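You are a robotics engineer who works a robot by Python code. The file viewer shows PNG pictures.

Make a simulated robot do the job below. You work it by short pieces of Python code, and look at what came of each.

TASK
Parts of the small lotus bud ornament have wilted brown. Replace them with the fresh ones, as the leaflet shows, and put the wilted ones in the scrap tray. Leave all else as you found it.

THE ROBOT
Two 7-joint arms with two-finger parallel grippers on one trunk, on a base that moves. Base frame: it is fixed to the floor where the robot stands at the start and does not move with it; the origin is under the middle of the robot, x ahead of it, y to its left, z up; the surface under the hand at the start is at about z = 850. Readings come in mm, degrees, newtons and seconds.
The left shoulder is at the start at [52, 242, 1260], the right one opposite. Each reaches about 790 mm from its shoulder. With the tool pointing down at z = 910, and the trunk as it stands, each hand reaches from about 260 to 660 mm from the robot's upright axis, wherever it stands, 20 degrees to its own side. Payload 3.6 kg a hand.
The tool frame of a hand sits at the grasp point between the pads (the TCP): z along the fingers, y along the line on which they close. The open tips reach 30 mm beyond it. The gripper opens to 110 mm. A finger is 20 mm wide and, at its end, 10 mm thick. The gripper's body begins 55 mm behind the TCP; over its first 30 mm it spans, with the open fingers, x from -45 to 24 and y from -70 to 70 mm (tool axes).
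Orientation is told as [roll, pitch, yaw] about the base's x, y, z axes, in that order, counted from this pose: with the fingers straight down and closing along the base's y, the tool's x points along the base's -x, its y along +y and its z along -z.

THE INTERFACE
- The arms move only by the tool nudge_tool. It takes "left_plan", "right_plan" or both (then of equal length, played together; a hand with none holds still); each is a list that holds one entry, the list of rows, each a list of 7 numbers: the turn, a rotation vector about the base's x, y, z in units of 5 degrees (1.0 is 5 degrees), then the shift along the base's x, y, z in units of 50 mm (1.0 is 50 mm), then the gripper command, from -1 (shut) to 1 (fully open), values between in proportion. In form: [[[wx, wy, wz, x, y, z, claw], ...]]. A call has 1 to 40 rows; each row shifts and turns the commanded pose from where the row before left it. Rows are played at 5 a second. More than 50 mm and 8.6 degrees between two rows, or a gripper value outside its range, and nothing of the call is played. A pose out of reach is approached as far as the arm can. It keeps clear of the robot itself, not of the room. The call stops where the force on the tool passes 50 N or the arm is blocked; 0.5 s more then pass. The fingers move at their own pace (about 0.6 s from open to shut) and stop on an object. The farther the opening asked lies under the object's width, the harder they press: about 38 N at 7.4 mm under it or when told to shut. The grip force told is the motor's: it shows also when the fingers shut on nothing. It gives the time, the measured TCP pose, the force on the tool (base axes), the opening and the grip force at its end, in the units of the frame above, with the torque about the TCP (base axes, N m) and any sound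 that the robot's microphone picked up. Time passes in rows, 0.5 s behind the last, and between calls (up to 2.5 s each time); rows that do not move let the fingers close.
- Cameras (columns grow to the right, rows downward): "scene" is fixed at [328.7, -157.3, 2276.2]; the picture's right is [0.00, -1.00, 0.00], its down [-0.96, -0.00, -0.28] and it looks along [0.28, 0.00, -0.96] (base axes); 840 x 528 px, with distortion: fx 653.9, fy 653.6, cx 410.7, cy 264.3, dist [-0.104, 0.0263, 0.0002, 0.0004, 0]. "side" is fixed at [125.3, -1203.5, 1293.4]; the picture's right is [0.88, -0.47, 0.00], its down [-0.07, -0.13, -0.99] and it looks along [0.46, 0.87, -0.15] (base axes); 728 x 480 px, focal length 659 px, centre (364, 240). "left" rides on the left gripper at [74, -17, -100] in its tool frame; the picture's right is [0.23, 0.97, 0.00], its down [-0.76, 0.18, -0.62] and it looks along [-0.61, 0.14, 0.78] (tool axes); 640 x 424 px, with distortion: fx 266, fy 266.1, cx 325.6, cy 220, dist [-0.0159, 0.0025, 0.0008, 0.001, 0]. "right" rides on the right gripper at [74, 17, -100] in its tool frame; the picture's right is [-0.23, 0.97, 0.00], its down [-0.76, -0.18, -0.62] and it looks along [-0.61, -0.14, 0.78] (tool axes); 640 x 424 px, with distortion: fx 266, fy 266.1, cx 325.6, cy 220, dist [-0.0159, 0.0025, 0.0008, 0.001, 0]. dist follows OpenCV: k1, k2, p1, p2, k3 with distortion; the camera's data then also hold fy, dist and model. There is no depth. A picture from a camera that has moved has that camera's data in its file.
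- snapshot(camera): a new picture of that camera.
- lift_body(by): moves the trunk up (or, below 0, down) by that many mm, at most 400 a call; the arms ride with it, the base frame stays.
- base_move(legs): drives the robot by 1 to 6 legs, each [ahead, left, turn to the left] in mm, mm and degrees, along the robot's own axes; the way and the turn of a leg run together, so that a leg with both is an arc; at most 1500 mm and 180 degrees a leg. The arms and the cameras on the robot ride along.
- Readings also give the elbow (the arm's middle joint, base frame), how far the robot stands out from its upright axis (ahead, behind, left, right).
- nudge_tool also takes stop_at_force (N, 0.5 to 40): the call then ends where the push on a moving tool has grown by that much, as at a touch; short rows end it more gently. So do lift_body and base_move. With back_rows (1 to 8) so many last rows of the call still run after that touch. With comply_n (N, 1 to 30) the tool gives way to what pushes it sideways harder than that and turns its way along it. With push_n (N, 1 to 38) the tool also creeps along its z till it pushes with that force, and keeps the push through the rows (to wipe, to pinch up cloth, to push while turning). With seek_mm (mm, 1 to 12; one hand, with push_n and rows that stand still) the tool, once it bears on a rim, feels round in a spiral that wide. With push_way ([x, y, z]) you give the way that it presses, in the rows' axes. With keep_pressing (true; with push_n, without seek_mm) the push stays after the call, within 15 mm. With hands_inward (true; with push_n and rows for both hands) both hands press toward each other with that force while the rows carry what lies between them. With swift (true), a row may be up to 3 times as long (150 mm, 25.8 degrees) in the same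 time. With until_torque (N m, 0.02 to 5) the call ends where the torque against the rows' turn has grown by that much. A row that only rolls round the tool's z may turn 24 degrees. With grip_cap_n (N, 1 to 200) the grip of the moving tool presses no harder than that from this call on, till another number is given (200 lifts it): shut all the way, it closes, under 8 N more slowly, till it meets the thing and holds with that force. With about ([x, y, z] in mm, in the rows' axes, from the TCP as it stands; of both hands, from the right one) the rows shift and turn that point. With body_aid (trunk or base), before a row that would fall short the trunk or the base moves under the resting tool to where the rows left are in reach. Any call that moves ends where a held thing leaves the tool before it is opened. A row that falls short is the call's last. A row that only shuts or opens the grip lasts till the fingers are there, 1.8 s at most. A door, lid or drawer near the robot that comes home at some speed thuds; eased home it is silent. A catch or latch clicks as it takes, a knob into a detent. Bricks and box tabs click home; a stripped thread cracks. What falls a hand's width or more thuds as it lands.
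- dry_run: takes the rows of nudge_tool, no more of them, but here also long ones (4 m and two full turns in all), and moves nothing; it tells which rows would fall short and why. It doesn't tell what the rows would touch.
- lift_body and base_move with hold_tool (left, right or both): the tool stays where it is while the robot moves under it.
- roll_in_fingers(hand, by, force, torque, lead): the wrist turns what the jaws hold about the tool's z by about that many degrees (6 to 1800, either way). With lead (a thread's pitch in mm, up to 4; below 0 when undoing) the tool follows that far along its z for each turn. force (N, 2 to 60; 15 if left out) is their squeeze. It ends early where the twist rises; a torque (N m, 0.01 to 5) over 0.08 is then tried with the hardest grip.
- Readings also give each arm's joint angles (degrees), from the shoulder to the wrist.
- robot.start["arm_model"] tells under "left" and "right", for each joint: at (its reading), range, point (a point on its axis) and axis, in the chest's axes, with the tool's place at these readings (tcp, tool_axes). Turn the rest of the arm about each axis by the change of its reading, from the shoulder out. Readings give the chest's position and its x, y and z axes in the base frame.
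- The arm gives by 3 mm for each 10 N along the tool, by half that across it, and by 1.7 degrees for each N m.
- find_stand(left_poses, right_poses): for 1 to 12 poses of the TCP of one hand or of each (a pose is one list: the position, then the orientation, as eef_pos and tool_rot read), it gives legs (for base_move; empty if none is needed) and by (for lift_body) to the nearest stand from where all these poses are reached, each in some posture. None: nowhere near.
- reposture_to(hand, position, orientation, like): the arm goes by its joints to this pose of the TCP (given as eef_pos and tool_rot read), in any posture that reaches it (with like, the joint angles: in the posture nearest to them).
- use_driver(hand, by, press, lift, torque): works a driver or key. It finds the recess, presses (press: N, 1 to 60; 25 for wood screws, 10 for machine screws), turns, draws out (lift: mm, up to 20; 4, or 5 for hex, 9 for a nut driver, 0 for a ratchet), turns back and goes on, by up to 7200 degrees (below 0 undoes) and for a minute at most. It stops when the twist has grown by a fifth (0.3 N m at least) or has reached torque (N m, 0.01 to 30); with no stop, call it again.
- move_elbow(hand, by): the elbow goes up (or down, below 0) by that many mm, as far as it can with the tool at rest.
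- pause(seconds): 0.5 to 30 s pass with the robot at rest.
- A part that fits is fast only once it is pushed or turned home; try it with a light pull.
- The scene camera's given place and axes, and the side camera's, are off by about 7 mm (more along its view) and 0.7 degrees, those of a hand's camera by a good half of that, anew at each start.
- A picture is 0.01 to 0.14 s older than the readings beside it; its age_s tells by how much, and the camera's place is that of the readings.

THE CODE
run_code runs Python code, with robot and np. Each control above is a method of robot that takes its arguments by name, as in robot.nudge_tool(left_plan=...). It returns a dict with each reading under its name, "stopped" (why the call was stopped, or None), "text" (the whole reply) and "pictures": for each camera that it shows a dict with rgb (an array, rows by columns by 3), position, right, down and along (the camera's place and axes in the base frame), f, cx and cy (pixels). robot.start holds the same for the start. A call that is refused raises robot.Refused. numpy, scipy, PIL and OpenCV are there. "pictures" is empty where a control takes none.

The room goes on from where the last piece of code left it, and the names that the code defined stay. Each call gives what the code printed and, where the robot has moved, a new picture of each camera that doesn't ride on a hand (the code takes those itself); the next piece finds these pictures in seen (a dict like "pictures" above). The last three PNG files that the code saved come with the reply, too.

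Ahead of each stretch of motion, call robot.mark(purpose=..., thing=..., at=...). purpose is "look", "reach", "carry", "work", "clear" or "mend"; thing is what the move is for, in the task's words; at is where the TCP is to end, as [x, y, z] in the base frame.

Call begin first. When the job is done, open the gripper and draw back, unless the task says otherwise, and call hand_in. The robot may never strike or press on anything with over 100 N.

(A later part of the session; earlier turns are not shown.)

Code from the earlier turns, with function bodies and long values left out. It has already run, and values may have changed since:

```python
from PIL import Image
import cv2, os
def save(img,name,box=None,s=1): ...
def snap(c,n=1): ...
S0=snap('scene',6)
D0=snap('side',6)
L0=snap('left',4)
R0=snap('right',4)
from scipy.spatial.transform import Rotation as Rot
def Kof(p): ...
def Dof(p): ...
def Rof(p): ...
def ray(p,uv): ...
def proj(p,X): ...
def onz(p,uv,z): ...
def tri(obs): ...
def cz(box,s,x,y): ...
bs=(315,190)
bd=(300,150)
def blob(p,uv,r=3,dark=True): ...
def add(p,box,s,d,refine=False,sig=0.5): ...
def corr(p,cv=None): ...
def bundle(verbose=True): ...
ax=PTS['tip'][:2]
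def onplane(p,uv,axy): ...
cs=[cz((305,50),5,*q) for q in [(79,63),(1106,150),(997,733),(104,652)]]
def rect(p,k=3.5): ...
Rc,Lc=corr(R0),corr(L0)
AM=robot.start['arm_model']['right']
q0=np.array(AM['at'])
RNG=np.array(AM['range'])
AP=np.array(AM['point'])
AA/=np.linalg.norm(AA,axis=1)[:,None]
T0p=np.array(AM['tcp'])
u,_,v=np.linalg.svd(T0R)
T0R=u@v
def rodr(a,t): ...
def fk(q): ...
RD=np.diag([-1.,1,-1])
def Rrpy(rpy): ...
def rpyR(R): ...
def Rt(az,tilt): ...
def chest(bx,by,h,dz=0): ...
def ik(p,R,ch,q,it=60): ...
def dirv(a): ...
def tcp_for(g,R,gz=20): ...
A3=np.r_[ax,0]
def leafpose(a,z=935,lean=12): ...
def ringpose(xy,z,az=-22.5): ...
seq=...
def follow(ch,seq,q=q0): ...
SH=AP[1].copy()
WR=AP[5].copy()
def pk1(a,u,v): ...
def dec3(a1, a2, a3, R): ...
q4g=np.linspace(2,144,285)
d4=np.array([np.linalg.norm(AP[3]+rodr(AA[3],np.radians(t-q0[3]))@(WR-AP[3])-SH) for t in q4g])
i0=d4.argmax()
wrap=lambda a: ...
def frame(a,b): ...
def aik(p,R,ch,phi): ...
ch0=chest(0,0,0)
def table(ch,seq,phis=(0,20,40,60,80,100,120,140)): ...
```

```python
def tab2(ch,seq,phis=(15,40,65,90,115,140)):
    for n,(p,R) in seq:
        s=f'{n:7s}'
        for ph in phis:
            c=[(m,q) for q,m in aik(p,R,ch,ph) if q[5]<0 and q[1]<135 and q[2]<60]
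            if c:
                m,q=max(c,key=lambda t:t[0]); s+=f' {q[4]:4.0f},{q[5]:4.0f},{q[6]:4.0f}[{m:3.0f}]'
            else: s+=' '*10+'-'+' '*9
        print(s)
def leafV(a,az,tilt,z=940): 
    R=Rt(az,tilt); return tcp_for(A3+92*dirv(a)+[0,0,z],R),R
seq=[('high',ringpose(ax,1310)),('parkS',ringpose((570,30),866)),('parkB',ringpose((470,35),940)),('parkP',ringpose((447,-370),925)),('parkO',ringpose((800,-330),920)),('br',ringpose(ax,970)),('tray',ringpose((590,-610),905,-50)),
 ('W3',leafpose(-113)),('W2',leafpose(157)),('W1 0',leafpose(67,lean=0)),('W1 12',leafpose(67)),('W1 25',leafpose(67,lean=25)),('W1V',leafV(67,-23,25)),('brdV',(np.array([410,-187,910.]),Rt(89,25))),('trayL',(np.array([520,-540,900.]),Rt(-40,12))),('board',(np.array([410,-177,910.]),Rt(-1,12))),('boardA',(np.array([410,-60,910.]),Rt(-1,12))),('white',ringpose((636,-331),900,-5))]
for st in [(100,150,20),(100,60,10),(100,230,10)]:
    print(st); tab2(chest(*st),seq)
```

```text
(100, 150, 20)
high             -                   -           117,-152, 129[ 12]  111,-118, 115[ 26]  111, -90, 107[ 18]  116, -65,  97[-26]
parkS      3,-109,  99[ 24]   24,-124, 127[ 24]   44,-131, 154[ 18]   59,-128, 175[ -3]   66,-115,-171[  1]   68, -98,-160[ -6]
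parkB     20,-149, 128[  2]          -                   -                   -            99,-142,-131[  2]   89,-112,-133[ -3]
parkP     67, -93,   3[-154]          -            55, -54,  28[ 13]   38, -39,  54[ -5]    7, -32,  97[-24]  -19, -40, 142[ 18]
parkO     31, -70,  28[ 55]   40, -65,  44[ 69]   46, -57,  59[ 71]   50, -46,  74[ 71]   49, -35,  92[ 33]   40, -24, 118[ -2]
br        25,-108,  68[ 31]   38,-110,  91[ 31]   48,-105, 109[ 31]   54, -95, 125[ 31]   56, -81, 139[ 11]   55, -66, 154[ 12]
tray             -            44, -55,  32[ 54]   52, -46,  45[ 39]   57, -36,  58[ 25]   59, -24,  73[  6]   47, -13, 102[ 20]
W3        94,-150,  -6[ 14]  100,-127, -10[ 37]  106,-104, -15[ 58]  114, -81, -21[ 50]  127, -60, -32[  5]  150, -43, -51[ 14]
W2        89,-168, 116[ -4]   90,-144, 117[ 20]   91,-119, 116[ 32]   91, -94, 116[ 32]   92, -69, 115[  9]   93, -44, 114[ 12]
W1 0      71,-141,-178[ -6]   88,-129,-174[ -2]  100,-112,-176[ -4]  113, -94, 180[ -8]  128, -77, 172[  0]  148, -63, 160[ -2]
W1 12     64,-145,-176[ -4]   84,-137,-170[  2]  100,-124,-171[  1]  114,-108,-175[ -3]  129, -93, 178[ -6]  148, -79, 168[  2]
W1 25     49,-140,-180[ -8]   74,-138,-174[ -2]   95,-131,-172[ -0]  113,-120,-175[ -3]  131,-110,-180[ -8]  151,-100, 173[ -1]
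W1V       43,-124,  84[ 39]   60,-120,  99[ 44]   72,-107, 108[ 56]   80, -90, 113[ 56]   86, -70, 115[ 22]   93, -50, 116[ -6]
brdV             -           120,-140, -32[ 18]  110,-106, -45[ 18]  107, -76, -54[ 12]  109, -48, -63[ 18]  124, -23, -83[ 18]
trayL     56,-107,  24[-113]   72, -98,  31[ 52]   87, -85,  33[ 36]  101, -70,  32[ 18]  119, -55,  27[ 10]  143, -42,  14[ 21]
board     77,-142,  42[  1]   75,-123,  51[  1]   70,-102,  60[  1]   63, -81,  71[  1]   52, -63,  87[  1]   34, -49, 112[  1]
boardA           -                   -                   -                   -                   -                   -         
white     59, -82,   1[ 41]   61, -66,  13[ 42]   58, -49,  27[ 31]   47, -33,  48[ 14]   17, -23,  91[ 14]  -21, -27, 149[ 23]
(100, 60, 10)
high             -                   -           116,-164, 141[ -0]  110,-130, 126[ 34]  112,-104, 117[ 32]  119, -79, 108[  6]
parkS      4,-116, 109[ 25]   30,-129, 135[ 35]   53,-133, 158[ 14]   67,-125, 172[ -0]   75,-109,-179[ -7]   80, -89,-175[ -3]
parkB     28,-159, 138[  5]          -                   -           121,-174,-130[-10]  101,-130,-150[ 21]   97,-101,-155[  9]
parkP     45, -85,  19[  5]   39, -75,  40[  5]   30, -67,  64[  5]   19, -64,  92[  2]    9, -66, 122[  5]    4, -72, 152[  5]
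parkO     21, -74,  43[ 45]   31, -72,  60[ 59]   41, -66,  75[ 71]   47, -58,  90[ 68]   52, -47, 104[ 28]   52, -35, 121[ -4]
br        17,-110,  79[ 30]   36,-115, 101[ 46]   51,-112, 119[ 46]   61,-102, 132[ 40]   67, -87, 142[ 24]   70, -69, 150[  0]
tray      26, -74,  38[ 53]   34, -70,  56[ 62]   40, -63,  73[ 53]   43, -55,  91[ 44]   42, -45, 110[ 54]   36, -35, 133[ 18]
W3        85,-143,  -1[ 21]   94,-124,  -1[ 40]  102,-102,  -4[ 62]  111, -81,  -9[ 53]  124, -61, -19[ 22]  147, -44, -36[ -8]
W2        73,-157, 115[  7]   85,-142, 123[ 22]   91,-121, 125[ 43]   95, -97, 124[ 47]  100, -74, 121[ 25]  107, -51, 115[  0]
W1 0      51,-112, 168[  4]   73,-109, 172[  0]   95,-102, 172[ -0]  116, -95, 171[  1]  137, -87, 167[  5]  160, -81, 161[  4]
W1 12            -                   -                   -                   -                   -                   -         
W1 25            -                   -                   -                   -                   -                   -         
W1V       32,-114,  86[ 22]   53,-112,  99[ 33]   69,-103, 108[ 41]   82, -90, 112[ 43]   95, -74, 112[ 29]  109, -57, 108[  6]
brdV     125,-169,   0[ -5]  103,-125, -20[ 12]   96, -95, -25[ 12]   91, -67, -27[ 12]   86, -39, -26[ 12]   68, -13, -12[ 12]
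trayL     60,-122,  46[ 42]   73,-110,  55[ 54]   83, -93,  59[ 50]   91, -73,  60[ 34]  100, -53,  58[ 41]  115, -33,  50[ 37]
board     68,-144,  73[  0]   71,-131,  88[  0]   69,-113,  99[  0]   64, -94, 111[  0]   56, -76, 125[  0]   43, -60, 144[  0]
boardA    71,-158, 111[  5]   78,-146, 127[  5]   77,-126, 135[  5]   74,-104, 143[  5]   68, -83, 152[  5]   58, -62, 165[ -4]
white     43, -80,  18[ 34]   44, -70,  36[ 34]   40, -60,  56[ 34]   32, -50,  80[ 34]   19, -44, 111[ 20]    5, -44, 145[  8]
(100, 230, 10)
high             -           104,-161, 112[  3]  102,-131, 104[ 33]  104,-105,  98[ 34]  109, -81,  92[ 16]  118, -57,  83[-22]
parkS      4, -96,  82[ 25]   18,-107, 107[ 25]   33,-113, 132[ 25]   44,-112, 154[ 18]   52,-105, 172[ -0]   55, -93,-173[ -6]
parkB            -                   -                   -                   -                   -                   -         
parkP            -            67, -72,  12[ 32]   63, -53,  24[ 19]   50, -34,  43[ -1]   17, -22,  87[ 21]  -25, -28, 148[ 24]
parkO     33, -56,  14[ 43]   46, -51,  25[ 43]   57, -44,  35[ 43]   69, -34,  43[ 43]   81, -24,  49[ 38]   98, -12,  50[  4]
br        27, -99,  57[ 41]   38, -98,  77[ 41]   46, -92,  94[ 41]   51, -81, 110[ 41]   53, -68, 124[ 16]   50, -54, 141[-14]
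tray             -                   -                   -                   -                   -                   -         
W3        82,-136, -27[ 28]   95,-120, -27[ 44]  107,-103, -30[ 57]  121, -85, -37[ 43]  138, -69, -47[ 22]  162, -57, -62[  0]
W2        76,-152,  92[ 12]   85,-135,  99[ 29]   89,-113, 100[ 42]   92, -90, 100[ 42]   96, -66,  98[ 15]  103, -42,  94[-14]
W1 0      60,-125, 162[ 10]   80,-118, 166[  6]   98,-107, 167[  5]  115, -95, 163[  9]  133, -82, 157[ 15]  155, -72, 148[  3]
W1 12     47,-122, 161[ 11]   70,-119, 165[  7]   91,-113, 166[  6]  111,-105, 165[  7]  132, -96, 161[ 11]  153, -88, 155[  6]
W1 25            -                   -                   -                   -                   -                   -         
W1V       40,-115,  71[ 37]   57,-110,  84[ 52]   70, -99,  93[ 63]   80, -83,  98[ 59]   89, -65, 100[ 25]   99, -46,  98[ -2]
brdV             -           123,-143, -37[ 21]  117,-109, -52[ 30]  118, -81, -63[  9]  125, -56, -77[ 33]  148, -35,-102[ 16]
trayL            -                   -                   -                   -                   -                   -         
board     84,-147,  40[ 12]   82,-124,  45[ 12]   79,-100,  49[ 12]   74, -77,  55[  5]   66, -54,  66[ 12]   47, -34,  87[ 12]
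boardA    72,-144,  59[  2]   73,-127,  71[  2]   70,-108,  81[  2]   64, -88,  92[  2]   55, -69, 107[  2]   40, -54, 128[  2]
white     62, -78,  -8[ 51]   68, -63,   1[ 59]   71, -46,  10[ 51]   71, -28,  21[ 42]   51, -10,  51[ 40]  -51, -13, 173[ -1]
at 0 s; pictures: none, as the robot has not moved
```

```python
seq=[('spire',ringpose(ax,1198,5)),('high',ringpose(ax,1280)),('parkS',ringpose((500,-285),893,0)),('parkP',ringpose((450,-380),925,-5)),('parkP2',ringpose((450,-380),925,-22)),('parkO',ringpose((800,-330),920)),('br',ringpose(ax,970)),('tray',ringpose((600,-620),905,-45)),
 ('W3',leafpose(-113,lean=5)),('W2',leafpose(157,lean=5)),('W1V',leafV(67,-23,28)),('brdV',(np.array([413,-70,912.]),Rt(89,28))),('trayL',(np.array([520,-540,900.]),Rt(-40,12))),('boardB',(np.array([410,-177,910.]),Rt(-1,5))),('white',ringpose((636,-331),900,-5))]
for st in [(80,30,8),(70,40,12),(85,50,5)]:
    print(st); tab2(chest(*st),seq)
print('left (mirrored)')
seqL=[(f'{az},{t},{z}',(tcp_for([ax[0],-ax[1],z],Rt(az,t)),Rt(az,t))) for az in (25,40,55) for t in (50,70) for z in (1180,1305)]
table(chest(80,-30,-8),seqL,(20,45,70,95,120))
```

```text
(80, 30, 8)
spire     62,-141,  70[ 23]   75,-130,  82[ 34]   82,-111,  87[ 43]   86, -90,  90[ 43]   89, -67,  91[ 26]   93, -44,  90[  1]
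high      63,-171, 109[ -7]          -            98,-150, 129[ 14]  102,-126, 123[ 38]  108,-102, 118[ 36]  116, -79, 110[ 11]
parkS     40, -78,  17[ 12]   34, -70,  39[ 12]   25, -64,  65[ 12]   16, -62,  93[ 12]    9, -65, 123[ 12]    5, -71, 152[ -2]
parkP     61, -90,   6[  9]   55, -73,  20[  9]   44, -58,  40[  9]   26, -48,  68[  4]    5, -46, 105[  9]  -10, -54, 141[  9]
parkP2    38, -86,  29[  5]   34, -79,  51[  5]   28, -75,  76[  5]   21, -72, 102[  5]   15, -73, 130[  5]   12, -77, 158[  5]
parkO     16, -71,  47[ 41]   29, -70,  62[ 54]   40, -66,  76[ 63]   49, -58,  89[ 63]   56, -47, 101[ 29]   60, -35, 114[ -0]
br        13,-106,  80[ 25]   33,-111, 100[ 40]   50,-109, 117[ 50]   61, -99, 129[ 43]   70, -85, 137[ 27]   75, -67, 144[  4]
tray      26, -72,  36[ 53]   35, -68,  54[ 65]   40, -61,  70[ 65]   44, -52,  87[ 65]   43, -42, 106[ 46]   36, -32, 130[  4]
W3        75,-140,  -1[ 24]   89,-126,   2[ 38]  100,-108,   0[ 56]  112, -89,  -4[ 52]  126, -71, -13[ 27]  147, -56, -26[ -1]
W2        75,-152, 113[ 12]   88,-138, 118[ 26]   96,-117, 117[ 47]  104, -96, 114[ 52]  114, -75, 108[ 28]  129, -55,  96[  4]
W1V       23,-102,  84[ 16]   44,-101,  94[ 24]   63, -96, 102[ 30]   79, -86, 106[ 31]   95, -73, 107[ 29]  113, -60, 104[  7]
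brdV      90,-135,  -2[ 14]   86,-109,  -1[ 14]   82, -83,   2[ 14]   76, -59,   7[ 14]   63, -35,  20[ 14]   21, -18,  66[-10]
trayL     60,-123,  52[ 41]   73,-111,  61[ 53]   82, -94,  66[ 59]   90, -75,  67[ 56]   98, -54,  66[  4]  112, -34,  59[ 21]
boardB           -            90,-146, 107[  8]   85,-120, 109[  8]   80, -95, 112[  8]   73, -71, 119[  8]   61, -48, 131[-13]
white     38, -80,  24[ 37]   40, -72,  43[ 37]   38, -63,  63[ 37]   33, -54,  86[ 37]   24, -48, 113[ 20]   12, -45, 145[  1]
(70, 40, 12)
spire     66,-143,  72[ 21]   77,-130,  82[ 34]   83,-111,  87[ 41]   86, -89,  89[ 41]   89, -66,  90[ 20]   92, -42,  90[ -6]
high             -                   -           101,-151, 130[ 13]  103,-125, 123[ 39]  108,-101, 117[ 31]  116, -78, 110[  6]
parkS     43, -78,  13[ 13]   37, -68,  34[ 13]   27, -61,  60[ 13]   16, -58,  89[ 13]    6, -61, 120[ 13]    1, -68, 150[  6]
parkP     64, -92,   3[ 11]   59, -73,  16[ 11]   48, -56,  34[ 11]   29, -44,  62[  4]    4, -41, 101[ 11]  -14, -49, 140[ 11]
parkP2    42, -86,  25[  6]   37, -77,  46[  6]   30, -71,  70[  6]   21, -67,  97[  5]   13, -68, 126[  6]    8, -73, 155[  6]
parkO     18, -71,  45[ 45]   30, -70,  60[ 58]   41, -65,  75[ 64]   49, -57,  88[ 64]   55, -46, 101[ 29]   58, -34, 115[ -2]
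br        15,-107,  79[ 29]   34,-112, 100[ 45]   50,-109, 117[ 53]   61, -99, 129[ 43]   68, -84, 138[ 25]   73, -67, 145[  1]
tray      28, -71,  33[ 55]   36, -66,  50[ 67]   42, -59,  67[ 57]   45, -50,  83[ 52]   44, -39, 102[ 60]   35, -29, 128[ 11]
W3        77,-142,  -1[ 22]   91,-127,   2[ 37]  101,-109,  -0[ 55]  112, -89,  -5[ 52]  126, -70, -14[ 25]  147, -54, -28[ -4]
W2        79,-156, 115[  8]   90,-139, 119[ 25]   97,-118, 118[ 46]  104, -96, 114[ 56]  113, -74, 108[ 26]  127, -53,  96[  1]
W1V       25,-105,  84[ 21]   46,-105,  96[ 31]   64, -98, 104[ 37]   79, -87, 109[ 40]   94, -73, 109[ 30]  110, -58, 106[  6]
brdV      92,-136,  -3[ 13]   87,-109,  -3[ 13]   83, -83,  -1[ 13]   76, -58,   4[ 13]   63, -35,  17[ 12]   19, -18,  64[-14]
trayL     59,-121,  49[ 43]   73,-110,  58[ 54]   82, -93,  63[ 53]   91, -74,  64[ 39]  100, -54,  62[ 55]  115, -34,  53[ 32]
boardB           -            89,-144, 103[  7]   84,-119, 105[  7]   79, -94, 109[  7]   71, -70, 116[  7]   59, -48, 130[-18]
white     40, -80,  21[ 37]   42, -71,  40[ 37]   39, -61,  60[ 37]   33, -52,  83[ 37]   22, -45, 112[ 21]    9, -43, 145[  5]
(85, 50, 5)
spire     62,-139,  67[ 25]   75,-127,  79[ 37]   81,-109,  84[ 44]   86, -88,  87[ 44]   90, -65,  88[ 27]   94, -42,  87[  1]
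high      59,-165, 103[ -1]   91,-169, 127[ -5]   96,-146, 124[ 18]  101,-123, 120[ 41]  107,-100, 115[ 36]  116, -77, 108[ 12]
parkS     43, -79,  14[ 14]   37, -69,  35[ 14]   29, -62,  60[ 14]   18, -58,  89[ 14]    8, -60, 119[ 14]    2, -66, 150[ -0]
parkP     63, -92,   5[ 12]   57, -74,  19[ 12]   47, -57,  37[ 12]   30, -45,  64[  6]    6, -42, 102[ 12]  -12, -49, 140[ 12]
parkP2    41, -87,  27[  8]   37, -79,  48[  8]   30, -72,  72[  8]   23, -69,  98[  8]   15, -69, 126[  8]   10, -72, 155[  8]
parkO     17, -68,  44[ 40]   29, -67,  59[ 52]   41, -62,  72[ 59]   50, -55,  85[ 59]   58, -44,  97[ 30]   63, -33, 109[  1]
br        14,-104,  78[ 25]   33,-109,  97[ 39]   49,-106, 114[ 49]   60, -97, 126[ 46]   68, -83, 135[ 27]   74, -66, 142[  4]
tray      27, -70,  34[ 54]   35, -65,  50[ 68]   42, -58,  66[ 70]   45, -49,  82[ 70]   46, -39, 101[ 41]   39, -29, 125[ -3]
W3        73,-138,  -5[ 26]   88,-125,  -2[ 39]  100,-108,  -3[ 56]  113, -90,  -8[ 51]  128, -72, -16[ 27]  149, -57, -29[  0]
W2        74,-151, 110[ 13]   87,-137, 115[ 27]   96,-117, 115[ 47]  104, -96, 111[ 51]  114, -75, 105[ 28]  129, -55,  94[  4]
W1V       23,-101,  82[ 15]   44,-100,  92[ 23]   62, -95, 100[ 29]   79, -85, 104[ 30]   95, -72, 105[ 28]  113, -59, 101[  7]
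brdV      93,-137,  -3[ 15]   88,-110,  -4[ 15]   84, -84,  -2[ 15]   79, -59,   2[ 15]   68, -35,  12[ 14]   26, -15,  57[-10]
trayL     58,-120,  49[ 44]   72,-109,  58[ 55]   82, -93,  62[ 64]   91, -74,  63[ 64]  101, -55,  61[ 20]  118, -35,  52[ 12]
boardB           -            90,-145, 102[  9]   85,-119, 104[  9]   80, -94, 107[  9]   74, -70, 114[  9]   62, -47, 126[-14]
white     40, -79,  21[ 39]   42, -71,  40[ 39]   40, -61,  59[ 39]   35, -51,  82[ 39]   24, -44, 110[ 21]   10, -41, 143[ -1]
left (mirrored)
25,50,1180 |  162, 170* -178,-178* -156,-166  -134,-155  -110,-147  |   31,  39*   48,  48*   64,  55    80,  59    96,  59 
25,50,1305 |  164, 166* -173, 173* -149, 180* -123,-175*  -97,-172* |   33,  36*   54,  41*   75,  44*   96,  44*  118,  42*
25,70,1180 |  160,-178*  171,-160* -178,-142* -167,-122* -157,-102  |   15,  38*   26,  55    35,  71    42,  86    46, 102 
25,70,1305 |  160, 174*  176,-170* -168,-154* -151,-138  -135,-123  |   23,  38*   37,  51*   49,  63    60,  73    69,  81 
40,50,1180 |  179, 153* -160, 165* -137, 176* -114,-176*  -87,-173* |   46,  20*   62,  27*   78,  31    94,  32   114,  28 
40,50,1305 | -180, 149* -155, 156* -130, 161* -104, 164*  -77, 164* |   48,  17*   69,  21*   90,  22*  112,  20*  136,  16*
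40,70,1180 | -175, 163* -163,-178* -153,-158  -146,-136  -147,-106  |   38,  15*   45,  30    50,  44    51,  61    44,  85 
40,70,1305 | -177, 159* -160, 175* -143,-170* -126,-155  -108,-143  |   43,  20*   55,  30    66,  39    75,  46    86,  50 
55,50,1180 | -164, 133* -140, 141* -115, 148   -88, 150   -57, 146  |   61,  -2*   80,   1*   99,   1   120,  -2   146, -11 
55,50,1305 |     -          -          -          -          -      |     -          -          -          -          -     
55,70,1180 | -149, 138  -131, 151  -111, 162   -86, 166   -29, 137  |   63,  -9    75,  -3    87,   0   105,  -3   156, -39 
55,70,1305 | -154, 139* -132, 151  -109, 159   -81, 160   -42, 148  |   66,  -1*   80,   3    96,   4   117,  -2   150, -20
at 0 s; pictures: none, as the robot has not moved
```

```python
def best(p,R,ch,ph,sg=-1):
    c=[(m,q) for q,m in aik(p,R,ch,ph) if q[5]*sg>0 and q[1]<135 and q[2]<60]
    return max(c,key=lambda t:t[0])[1]
def swing(qa,qb,ch):
    c,C=ch
    for s_ in np.linspace(0,1,9):
        P_,R_,pts,_=fk(qa+(qb-qa)*s_); print(round(s_,2),'tcp',(c+C@P_).round(0),'z',np.round(C@R_[:,2],2).tolist(),'wrist',(c+C@pts[5]).round(0),'elbow',(c+C@pts[3]).round(0))
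for p,R in [(np.array([480,-230,1260.]),Rt(0,45)),(np.array([500,-280,1230.]),Rt(5,45))]:
    qb=best(p,R,ch0,80); print(qb); swing(q0,qb,ch0)
r=robot.dry_run(right_plan=[[[0,-9,0,3,-1,0,1]]]); print(r['text']); print(r.keys())
```

```text
[ 102.4   55.7  -69.9  126.5  103.6 -112.9  103.7]
0.0 tcp [ 314. -150. 1255.] z [-0.0, 0.0, -1.0] wrist [ 314. -150. 1445.] elbow [ 274. -429. 1379.]
0.12 tcp [ 285.  -86. 1268.] z [-0.18, 0.39, -0.9] wrist [ 319. -160. 1439.] elbow [ 273. -437. 1368.]
0.25 tcp [ 263.  -28. 1323.] z [-0.32, 0.75, -0.58] wrist [ 324. -170. 1434.] elbow [ 272. -444. 1356.]
0.38 tcp [ 280.    2. 1403.] z [-0.26, 0.96, -0.13] wrist [ 329. -180. 1428.] elbow [ 269. -451. 1345.]
0.5 tcp [ 346.   -5. 1464.] z [0.07, 0.97, 0.22] wrist [ 333. -190. 1421.] elbow [ 266. -458. 1335.]
0.62 tcp [ 433.  -45. 1468.] z [0.5, 0.82, 0.28] wrist [ 337. -200. 1415.] elbow [ 263. -465. 1324.]
0.75 tcp [ 497. -103. 1411.] z [0.83, 0.56, 0.02] wrist [ 340. -210. 1408.] elbow [ 258. -471. 1314.]
0.88 tcp [ 510. -167. 1328.] z [0.88, 0.28, -0.39] wrist [ 343. -220. 1401.] elbow [ 253. -478. 1305.]
1.0 tcp [ 480. -230. 1260.] z [0.71, 0.0, -0.71] wrist [ 346. -230. 1394.] elbow [ 248. -484. 1296.]
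[100.   66.2 -74.4 123.9  95.  -93.4  81.5]
0.0 tcp [ 314. -150. 1255.] z [-0.0, 0.0, -1.0] wrist [ 314. -150. 1445.] elbow [ 274. -429. 1379.]
0.12 tcp [ 290.  -97. 1264.] z [-0.18, 0.37, -0.91] wrist [ 325. -167. 1437.] elbow [ 270. -442. 1364.]
0.25 tcp [ 275.  -47. 1312.] z [-0.31, 0.72, -0.61] wrist [ 334. -185. 1429.] elbow [ 264. -455. 1350.]
0.38 tcp [ 296.  -22. 1383.] z [-0.25, 0.95, -0.19] wrist [ 343. -203. 1419.] elbow [ 257. -466. 1336.]
0.5 tcp [ 361.  -34. 1441.] z [0.06, 0.98, 0.17] wrist [ 350. -220. 1409.] elbow [ 248. -478. 1323.]
0.62 tcp [ 448.  -80. 1450.] z [0.48, 0.83, 0.27] wrist [ 356. -238. 1398.] elbow [ 239. -488. 1311.]
0.75 tcp [ 516. -147. 1399.] z [0.82, 0.58, 0.06] wrist [ 361. -256. 1387.] elbow [ 228. -498. 1300.]
0.88 tcp [ 534. -217. 1313.] z [0.89, 0.3, -0.33] wrist [ 364. -274. 1376.] elbow [ 216. -507. 1290.]
1.0 tcp [ 500. -280. 1230.] z [0.7, 0.06, -0.71] wrist [ 366. -292. 1364.] elbow [ 203. -516. 1281.]
every row is in reach
dict_keys(['stopped', 'text', 'every row is in reach', 'pictures'])
at 0 s; pictures: scene, side
```

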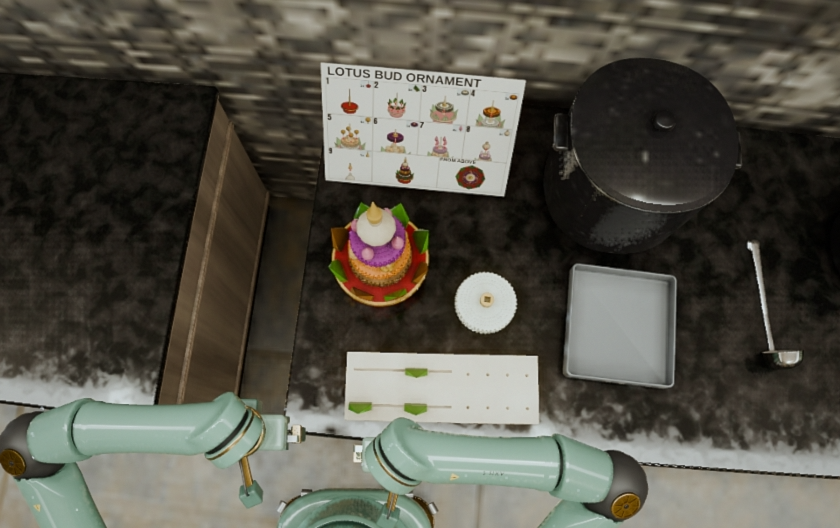

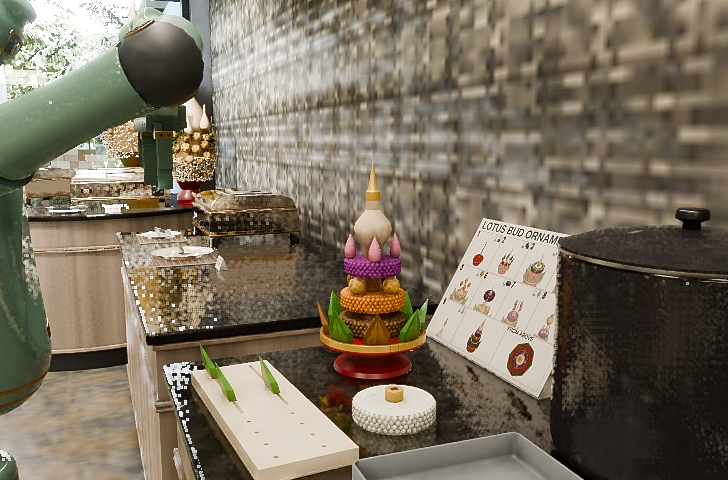

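```python
ST=dict(robot.start)
CL={'left':110.,'right':110.}
def upd(r,show=None):
    for k,v in r.items():
        if k not in('pictures',): ST[k]=v
    if show:
        h=show
        print(f"t={ST['time']} stop={r.get('stopped')} {h} p={np.round(ST[h+'_eef_pos'],1).tolist()} rot={np.round(ST[h+'_tool_rot'],1).tolist()} F={ST[h+'_force']} T={ST[h+'_wrist_torque']} open={ST[h+'_opening']} grip={ST[h+'_grasp_force']}\n   q={np.round(ST[h+'_joint angles']).tolist()} elbow={ST[h+'_elbow']} chest={ST['chest position']}")
        for l in r['text'].split('\n'):
            if not l.split(':')[0].startswith(('time','left_','right_','trunk','robot x','stands','chest')): print('   >',l)
    return r
def pose(h): return np.array(ST[h+'_eef_pos'],float),Rrpy(ST[h+'_tool_rot'])
def mkrows(h,wps,v=40,w=7,smooth=2,start=None,hold=0):
    # wps: (p,R,opening or None[,v])
    p,R=pose(h) if start is None else start; c=CL[h]
    T=[0.];Ps=[p];Qs=[Rot.from_matrix(R)];Cs=[c]
    for wp in wps:
        p2,R2=np.array(wp[0],float),wp[1]; c2=Cs[-1] if len(wp)<3 or wp[2] is None else wp[2]; vv=wp[3] if len(wp)>3 else v
        q2=Rot.from_matrix(R2); a=np.degrees((q2*Qs[-1].inv()).magnitude())
        T.append(T[-1]+max(np.linalg.norm(p2-Ps[-1])/vv,a/w,1e-3)); Ps.append(p2);Qs.append(q2);Cs.append(c2)
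    from scipy.spatial.transform import Slerp
    n=max(1,int(np.ceil(T[-1]))); T=np.array(T)*n/T[-1]; T[-1]=n; sl=Slerp(T,Rot.concatenate(Qs)); Ps=np.array(Ps)
    rows=[];pp,qq=p,Rot.from_matrix(R);tr=[]
    for i in range(1,n+smooth+1):
        ts=np.clip(i-np.linspace(0,smooth,9),0,n)
        pi=np.array([np.interp(ts,T,Ps[:,k]).mean() for k in range(3)]); qi=sl(ts).mean(); ci=np.interp(ts,T,Cs).mean()
        rows.append(np.r_[np.degrees((qi*qq.inv()).as_rotvec())/5,(pi-pp)/50,np.clip(ci/55-1,-1,1)].tolist()); pp,qq=pi,qi; tr.append(pi)
    rows+=[[0]*6+[rows[-1][6]]]*hold
    return rows,Cs[-1],np.array(tr)
def go(h,wps,v=40,w=7,smooth=2,dry=False,start=None,hold=0,check=True,**kw):
    rows,c,tr=mkrows(h,wps,v,w,smooth,start,hold)
    assert len(rows)<=40,len(rows)
    if dry or check:
        d=robot.dry_run(**{h+'_plan':[rows]})['text']
        if dry or 'every row is in reach' not in d:
            print('DRY',len(rows),d)
            if dry: return tr
            raise RuntimeError('not in reach')
    r=robot.nudge_tool(**{h+'_plan':[rows]},**kw); CL[h]=c
    return upd(r,h)
pL=np.array([500,150,1290.]);RL=Rt(-36,60)
go('left',[(pL,RL,60)],dry=True)
table(ch0,[('L',(pL*[1,-1,1],Rt(36,60))),('L',(pL*[1,-1,1],Rt(20,60))),('L',(pL*[1,-1,1],Rt(30,50)))],(70,85,100,115,130))
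```

```text
DRY 12 every row is in reach
L       | -132,-167  -123,-157  -115,-148  -109,-138  -108,-125  |   92,  56    90,  56    88,  56    86,  57    80,  63 
L       | -156,-157  -146,-143  -138,-131  -133,-118  -131,-103  |   85,  83    83,  85    80,  87    76,  91    70,  98 
L       | -137,-170* -124,-160  -113,-152  -102,-147   -89,-144  |  101,  68   101,  65   101,  62   103,  58   107,  52
at 0 s; pictures: scene, side
```

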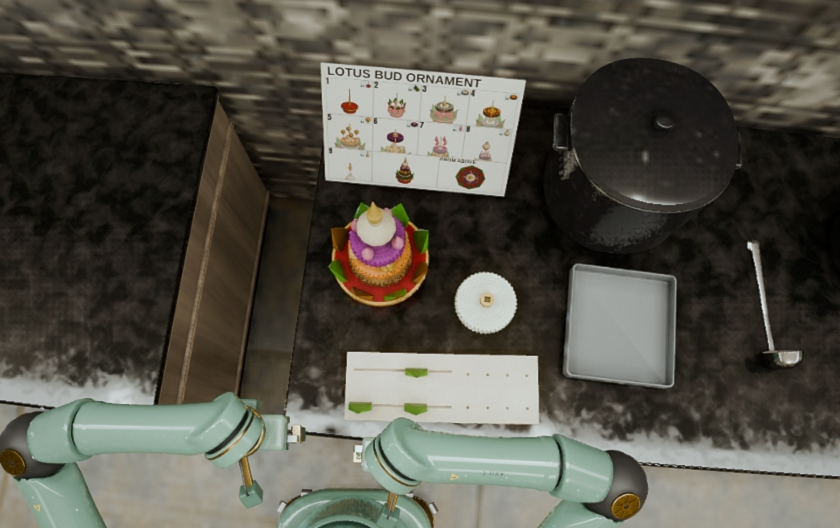

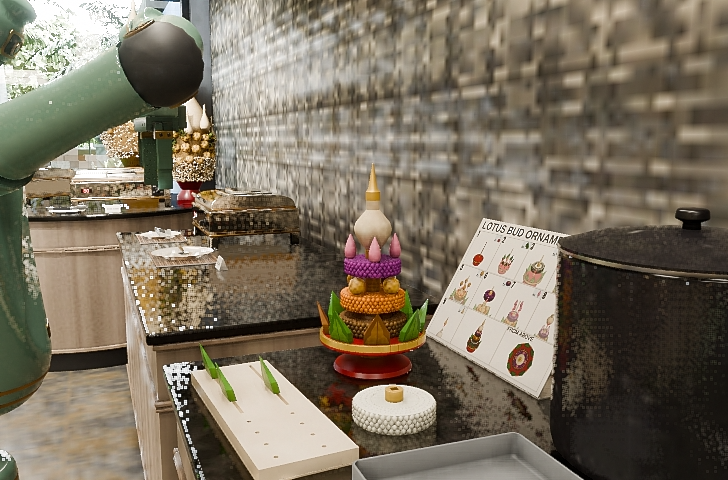

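```python
robot.mark(purpose='reach',thing='lotus bud',at=[500,150,1290])
go('left',[(pL,Rt(-30,55),60)])
L1=snap('left',3); L1['cam']='left'
pR=np.array([480,-265,1250.]);RR=Rt(0,45); qb=best(pR,RR,ch0,75); print(qb)
robot.mark(purpose='reach',thing='gold spire',at=pR.tolist())
upd(robot.reposture_to(hand='right',position=pR.tolist(),orientation=[0,-45,0],like=qb.tolist()),'right')
R1=snap('right',3); R1['cam']='right'
save(L1['rgb'][::-1,::-1],'a.png',None,2); save(R1['rgb'][::-1,::-1],'b.png',None,2)
```

```text
t=3.1 stop=None left p=[500.2, 150.9, 1290.0] rot=[0.2, -54.8, -30.2] F=[-0.6, -0.6, -0.2] T=[0.0, -0.04, -0.02] open=60.0 grip=0.1
   q=[107.0, 54.0, -76.0, 122.0, -129.0, 77.0, -157.0] elbow=[252.1, 481.9, 1308.6] chest=[32.7, -0.1, 1262.1]
   > left joints allow a turn about the tool's z of: [20.0, -360.0]
[  94.5   61.3  -62.7  127.3  101.6 -111.2   96.7]
t=8.1 stop=None right p=[479.0, -265.3, 1251.1] rot=[-0.1, -44.9, 0.3] F=[-0.7, -0.8, -0.3] T=[-0.03, -0.03, -0.02] open=110.0 grip=0.0
   q=[94.0, 61.0, -63.0, 127.0, 101.0, -111.0, 96.0] elbow=[226.3, -502.1, 1274.2] chest=[31.1, -0.3, 1265.7]
at 8 s; pictures: scene, side, a.png, b.png
```

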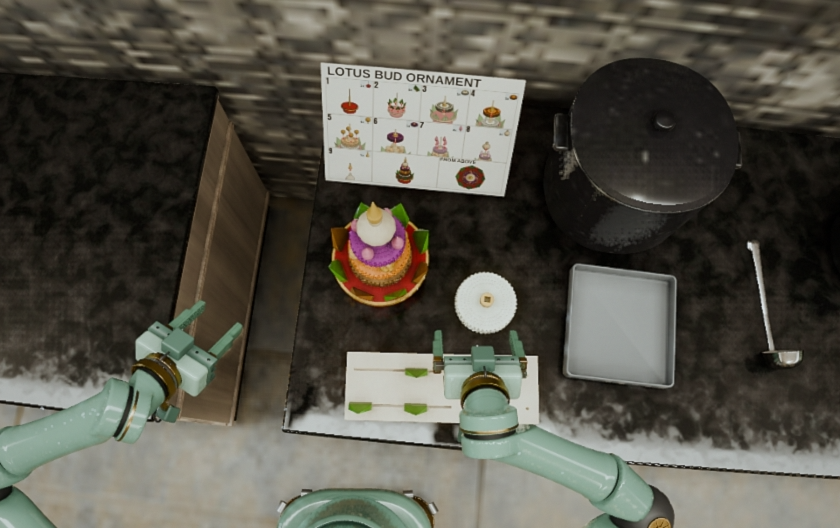

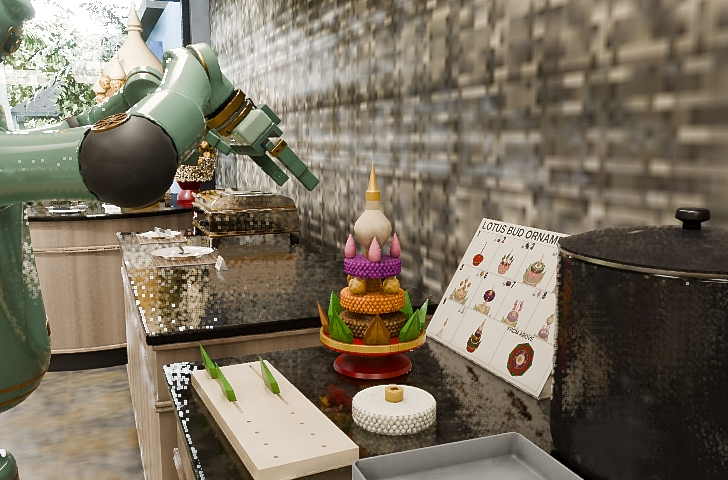

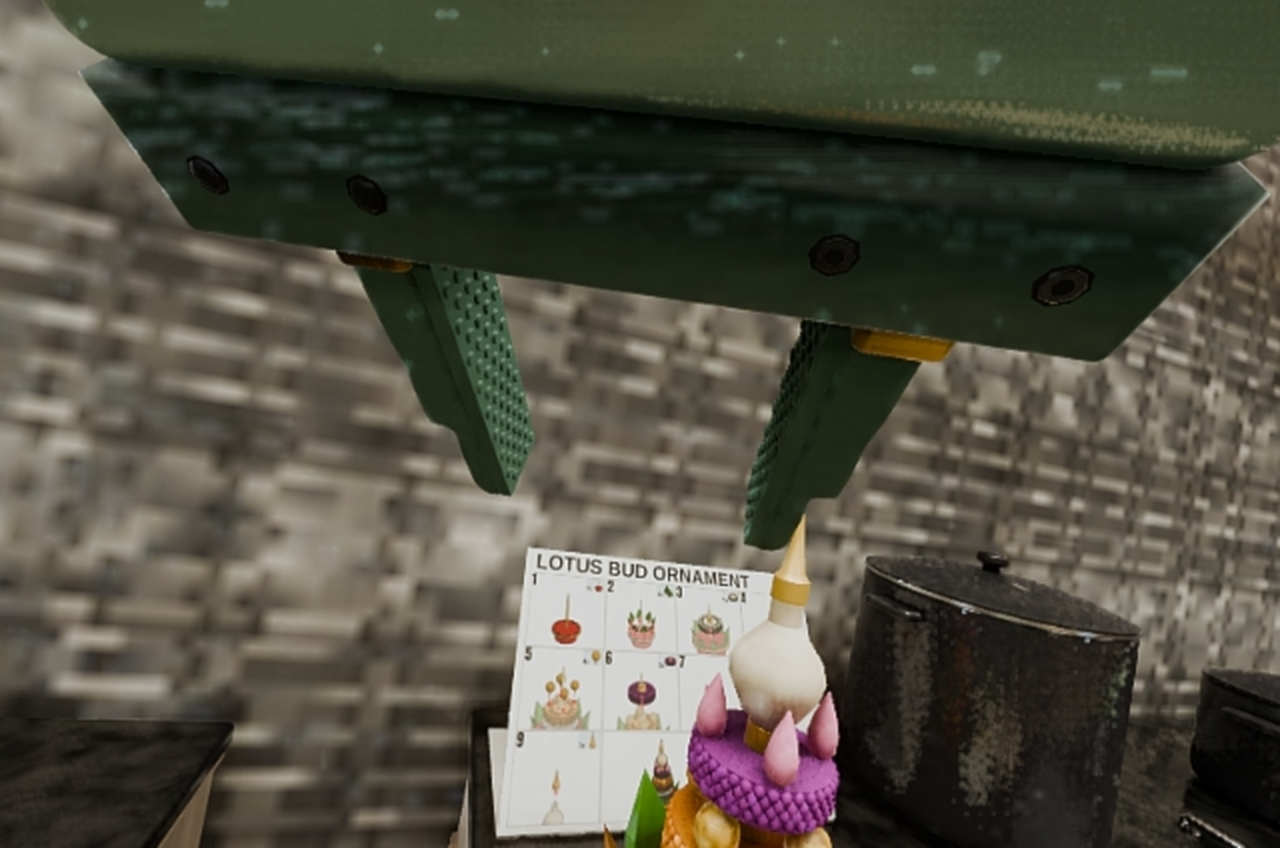

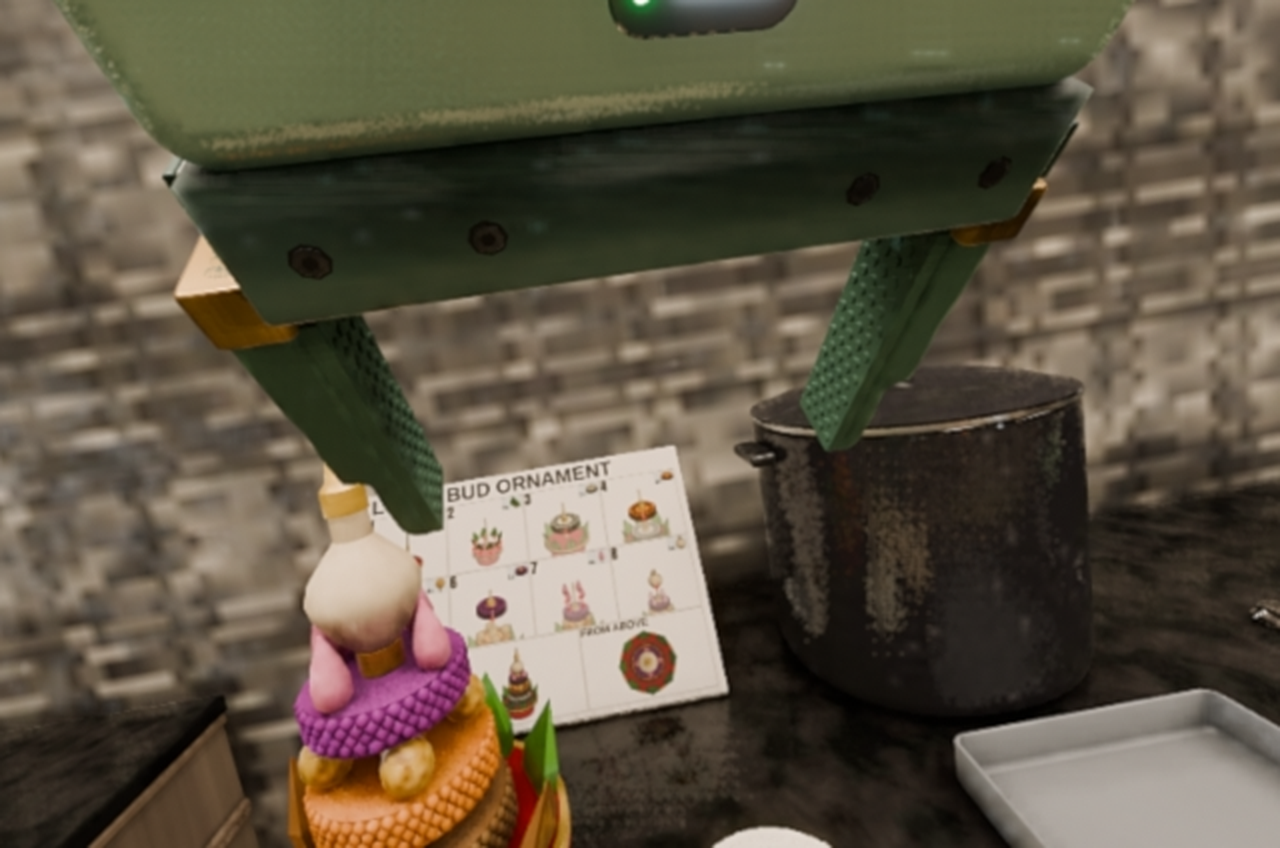

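```python
robot.mark(purpose='reach',thing='gold spire',at=[591,-156,1251])
upd(robot.base_move(legs=[[82,34,8]]),'right')
print(ST['robot x, y, heading'],ST['left_eef_pos'],ST['left_tool_rot'],ST['stands out'])
def shot(c,n=3):
    p=snap(c,n); p['cam']=c
    if c in('left','right'): p['tcp'],p['R']=pose(c); p['open']=ST[c+'_opening']
    return p
R2=shot('right');L2=shot('left')
save(L2['rgb'][::-1,::-1],'a.png',None,2); save(R2['rgb'][::-1,::-1],'b.png',None,2)
```

```text
t=10.1 stop=None right p=[592.6, -154.4, 1249.4] rot=[-0.3, -44.9, 8.4] F=[-0.5, -0.3, 0.1] T=[0.0, 0.03, 0.01] open=110.0 grip=0.0
   q=[94.0, 61.0, -63.0, 127.0, 101.0, -111.0, 96.0] elbow=[372.6, -429.8, 1274.5] chest=[110.9, 44.2, 1266.6]
[81.6, 41.4, 8.0] [554.0, 259.5, 1289.4] [0.2, -54.8, -21.9] [547.0, 306.0, 546.0, 573.0]
at 10 s; pictures: scene, side, a.png, b.png
```

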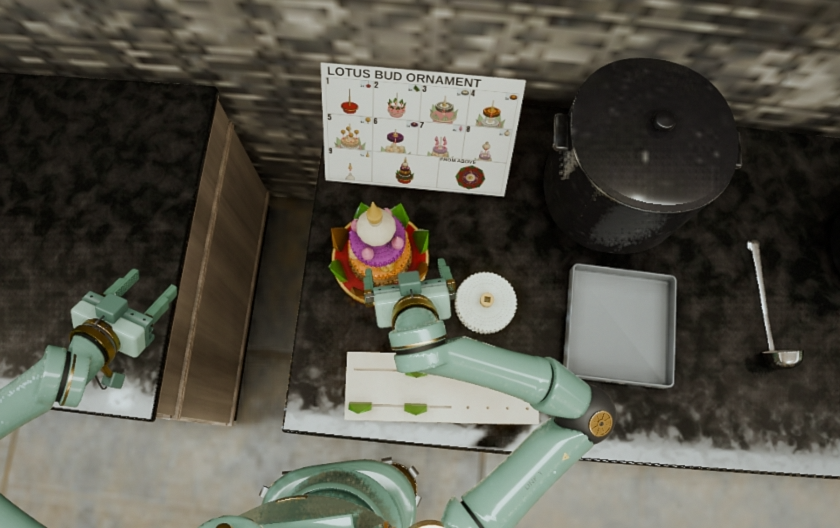

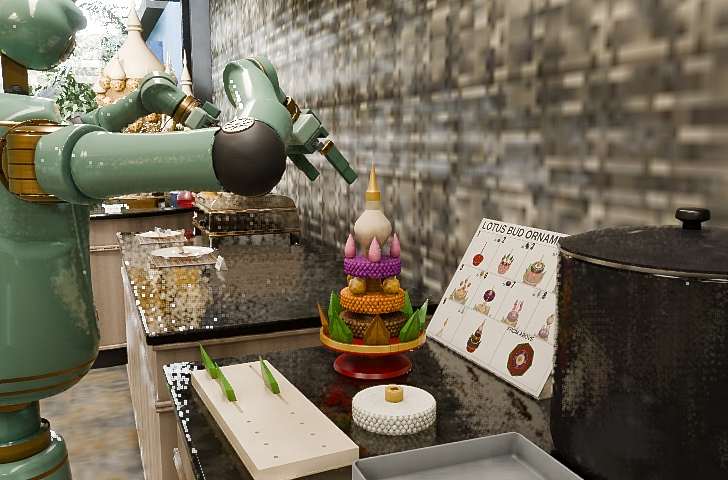

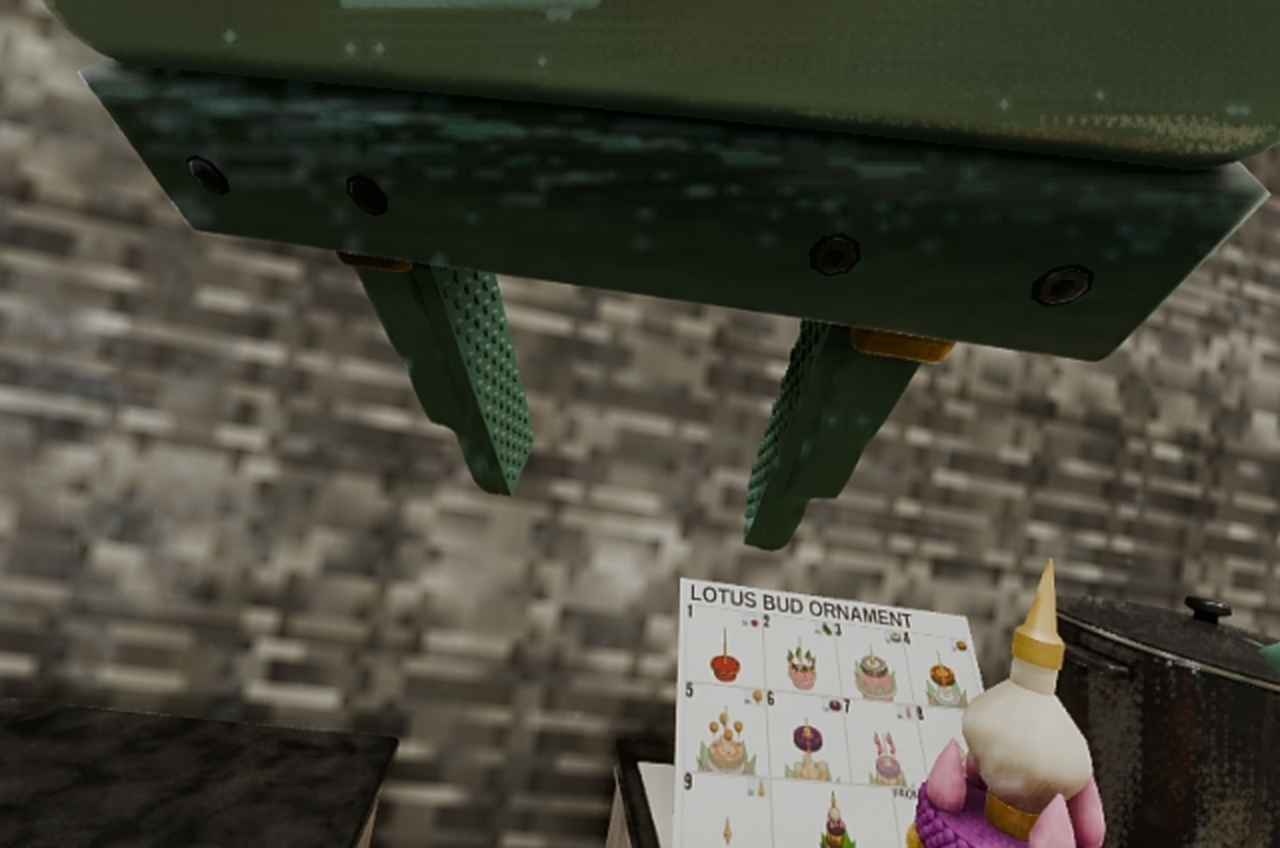

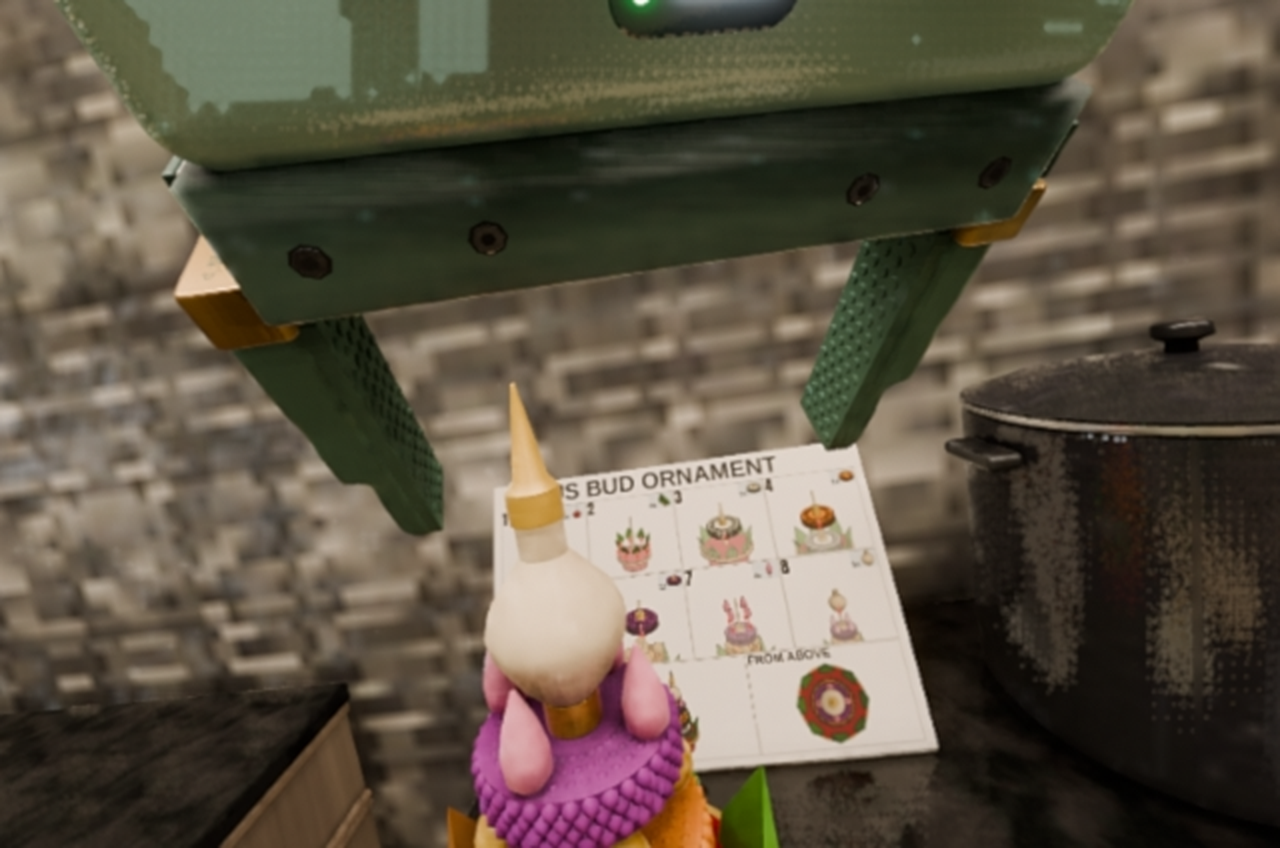

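```python
from PIL import ImageDraw
def tiles(items,name,half=12,s=12,cols=5):
    # items: (pic,uv,label); crop centred on round(uv); ticks every 2 px; red dot = uv
    W=(2*half+1)*s; rows=(len(items)+cols-1)//cols
    out=Image.new('RGB',(W*min(cols,len(items)),W*rows))
    for i,(p,uv,lab) in enumerate(items):
        M=np.array([[1/s,0,uv[0]-(W/2-0.5)/s],[0,1/s,uv[1]-(W/2-0.5)/s]])
        im=Image.fromarray(cv2.warpAffine(p['rgb'],M,(W,W),flags=cv2.INTER_CUBIC|cv2.WARP_INVERSE_MAP))
        d=ImageDraw.Draw(im); c=W/2
        for a,b in [(6,16),(-6,-16)]:
            d.line([c+a,c,c+b,c],fill=(0,255,255)); d.line([c,c+a,c,c+b],fill=(0,255,255))
        d.text((3,3),f'{i} {lab} {uv[0]:.1f},{uv[1]:.1f}',fill=(255,255,0)); d.rectangle([0,0,W-1,W-1],outline=(0,0,255))
        out.paste(im,((i%cols)*W,(i//cols)*W))
    out.save(name)
fl=lambda x,y:(639-((x+0.5)/2-0.5),423-((y+0.5)/2-0.5))
R1['cam']='right'
it=[(R2,fl(513,382),'tip'),(L2,fl(1050,557),'tip'),(R2,fl(493,488),'lTL'),(R2,fl(938,749),'lBR'),(R1,fl(675,446),'lTR'),(R1,fl(728,694),'lBR'),(L1,fl(528,548),'lTL'),(L1,fl(496,836),'lBL'),(L2,fl(681,578),'lTL'),(L2,fl(966,616),'lTR'),
 (S0,cs[0],'lTL'),(S0,cs[1],'lTR'),(S0,cs[2],'lBR'),(S0,cs[3],'lBL'),(D0,cz((420,205),6,380,77),'lTL'),(D0,cz((420,205),6,712,1163),'lBR'),(S0,cz(bs,8,463,92),'tip'),(D0,cz(bd,5,364,64),'tip'),(R2,fl(513,688),'p1'),(R2,fl(637,647),'p2')]
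tiles(it,'a.png')
def tool2w(p,x): return p['tcp']+np.atleast_2d(x)@p['R'].T
def overlay(p,lines,name,box=None,s=3,flip=False,col=(0,255,255),pts=None,gain=1):
    box=box or (0,0,p['rgb'].shape[1],p['rgb'].shape[0])
    im=Image.fromarray(np.clip(255*(p['rgb']/255.)**(1/gain),0,255).astype(np.uint8)).crop(box); im=im.resize((int(im.width*s),int(im.height*s)),Image.BICUBIC); d=ImageDraw.Draw(im); q=corr(p)
    for L in lines:
        uv=(proj(q,L)-box[:2]+0.5)*s
        d.line([tuple(x) for x in uv],fill=col,width=1)
    for X in (pts if pts is not None else []):
        u,v=((proj(q,X)-box[:2]+0.5)*s)[0]; d.ellipse([u-2,v-2,u+2,v+2],fill=(255,0,0))
    if flip: im=im.rotate(180)
    im.save(name)
def pads(p):
    o=p['open']/2
    return [tool2w(p,[[10,y,-30],[10,y,30],[-10,y,30],[-10,y,-30]]) for y in (o,-o)]
overlay(R2,pads(R2),'b.png',(170,130,530,310),4,gain=1.6)
overlay(L2,pads(L2),'c.png',(170,130,490,310),4,gain=1.6)
```

```text
at 10 s; pictures: a.png, b.png, c.png
```

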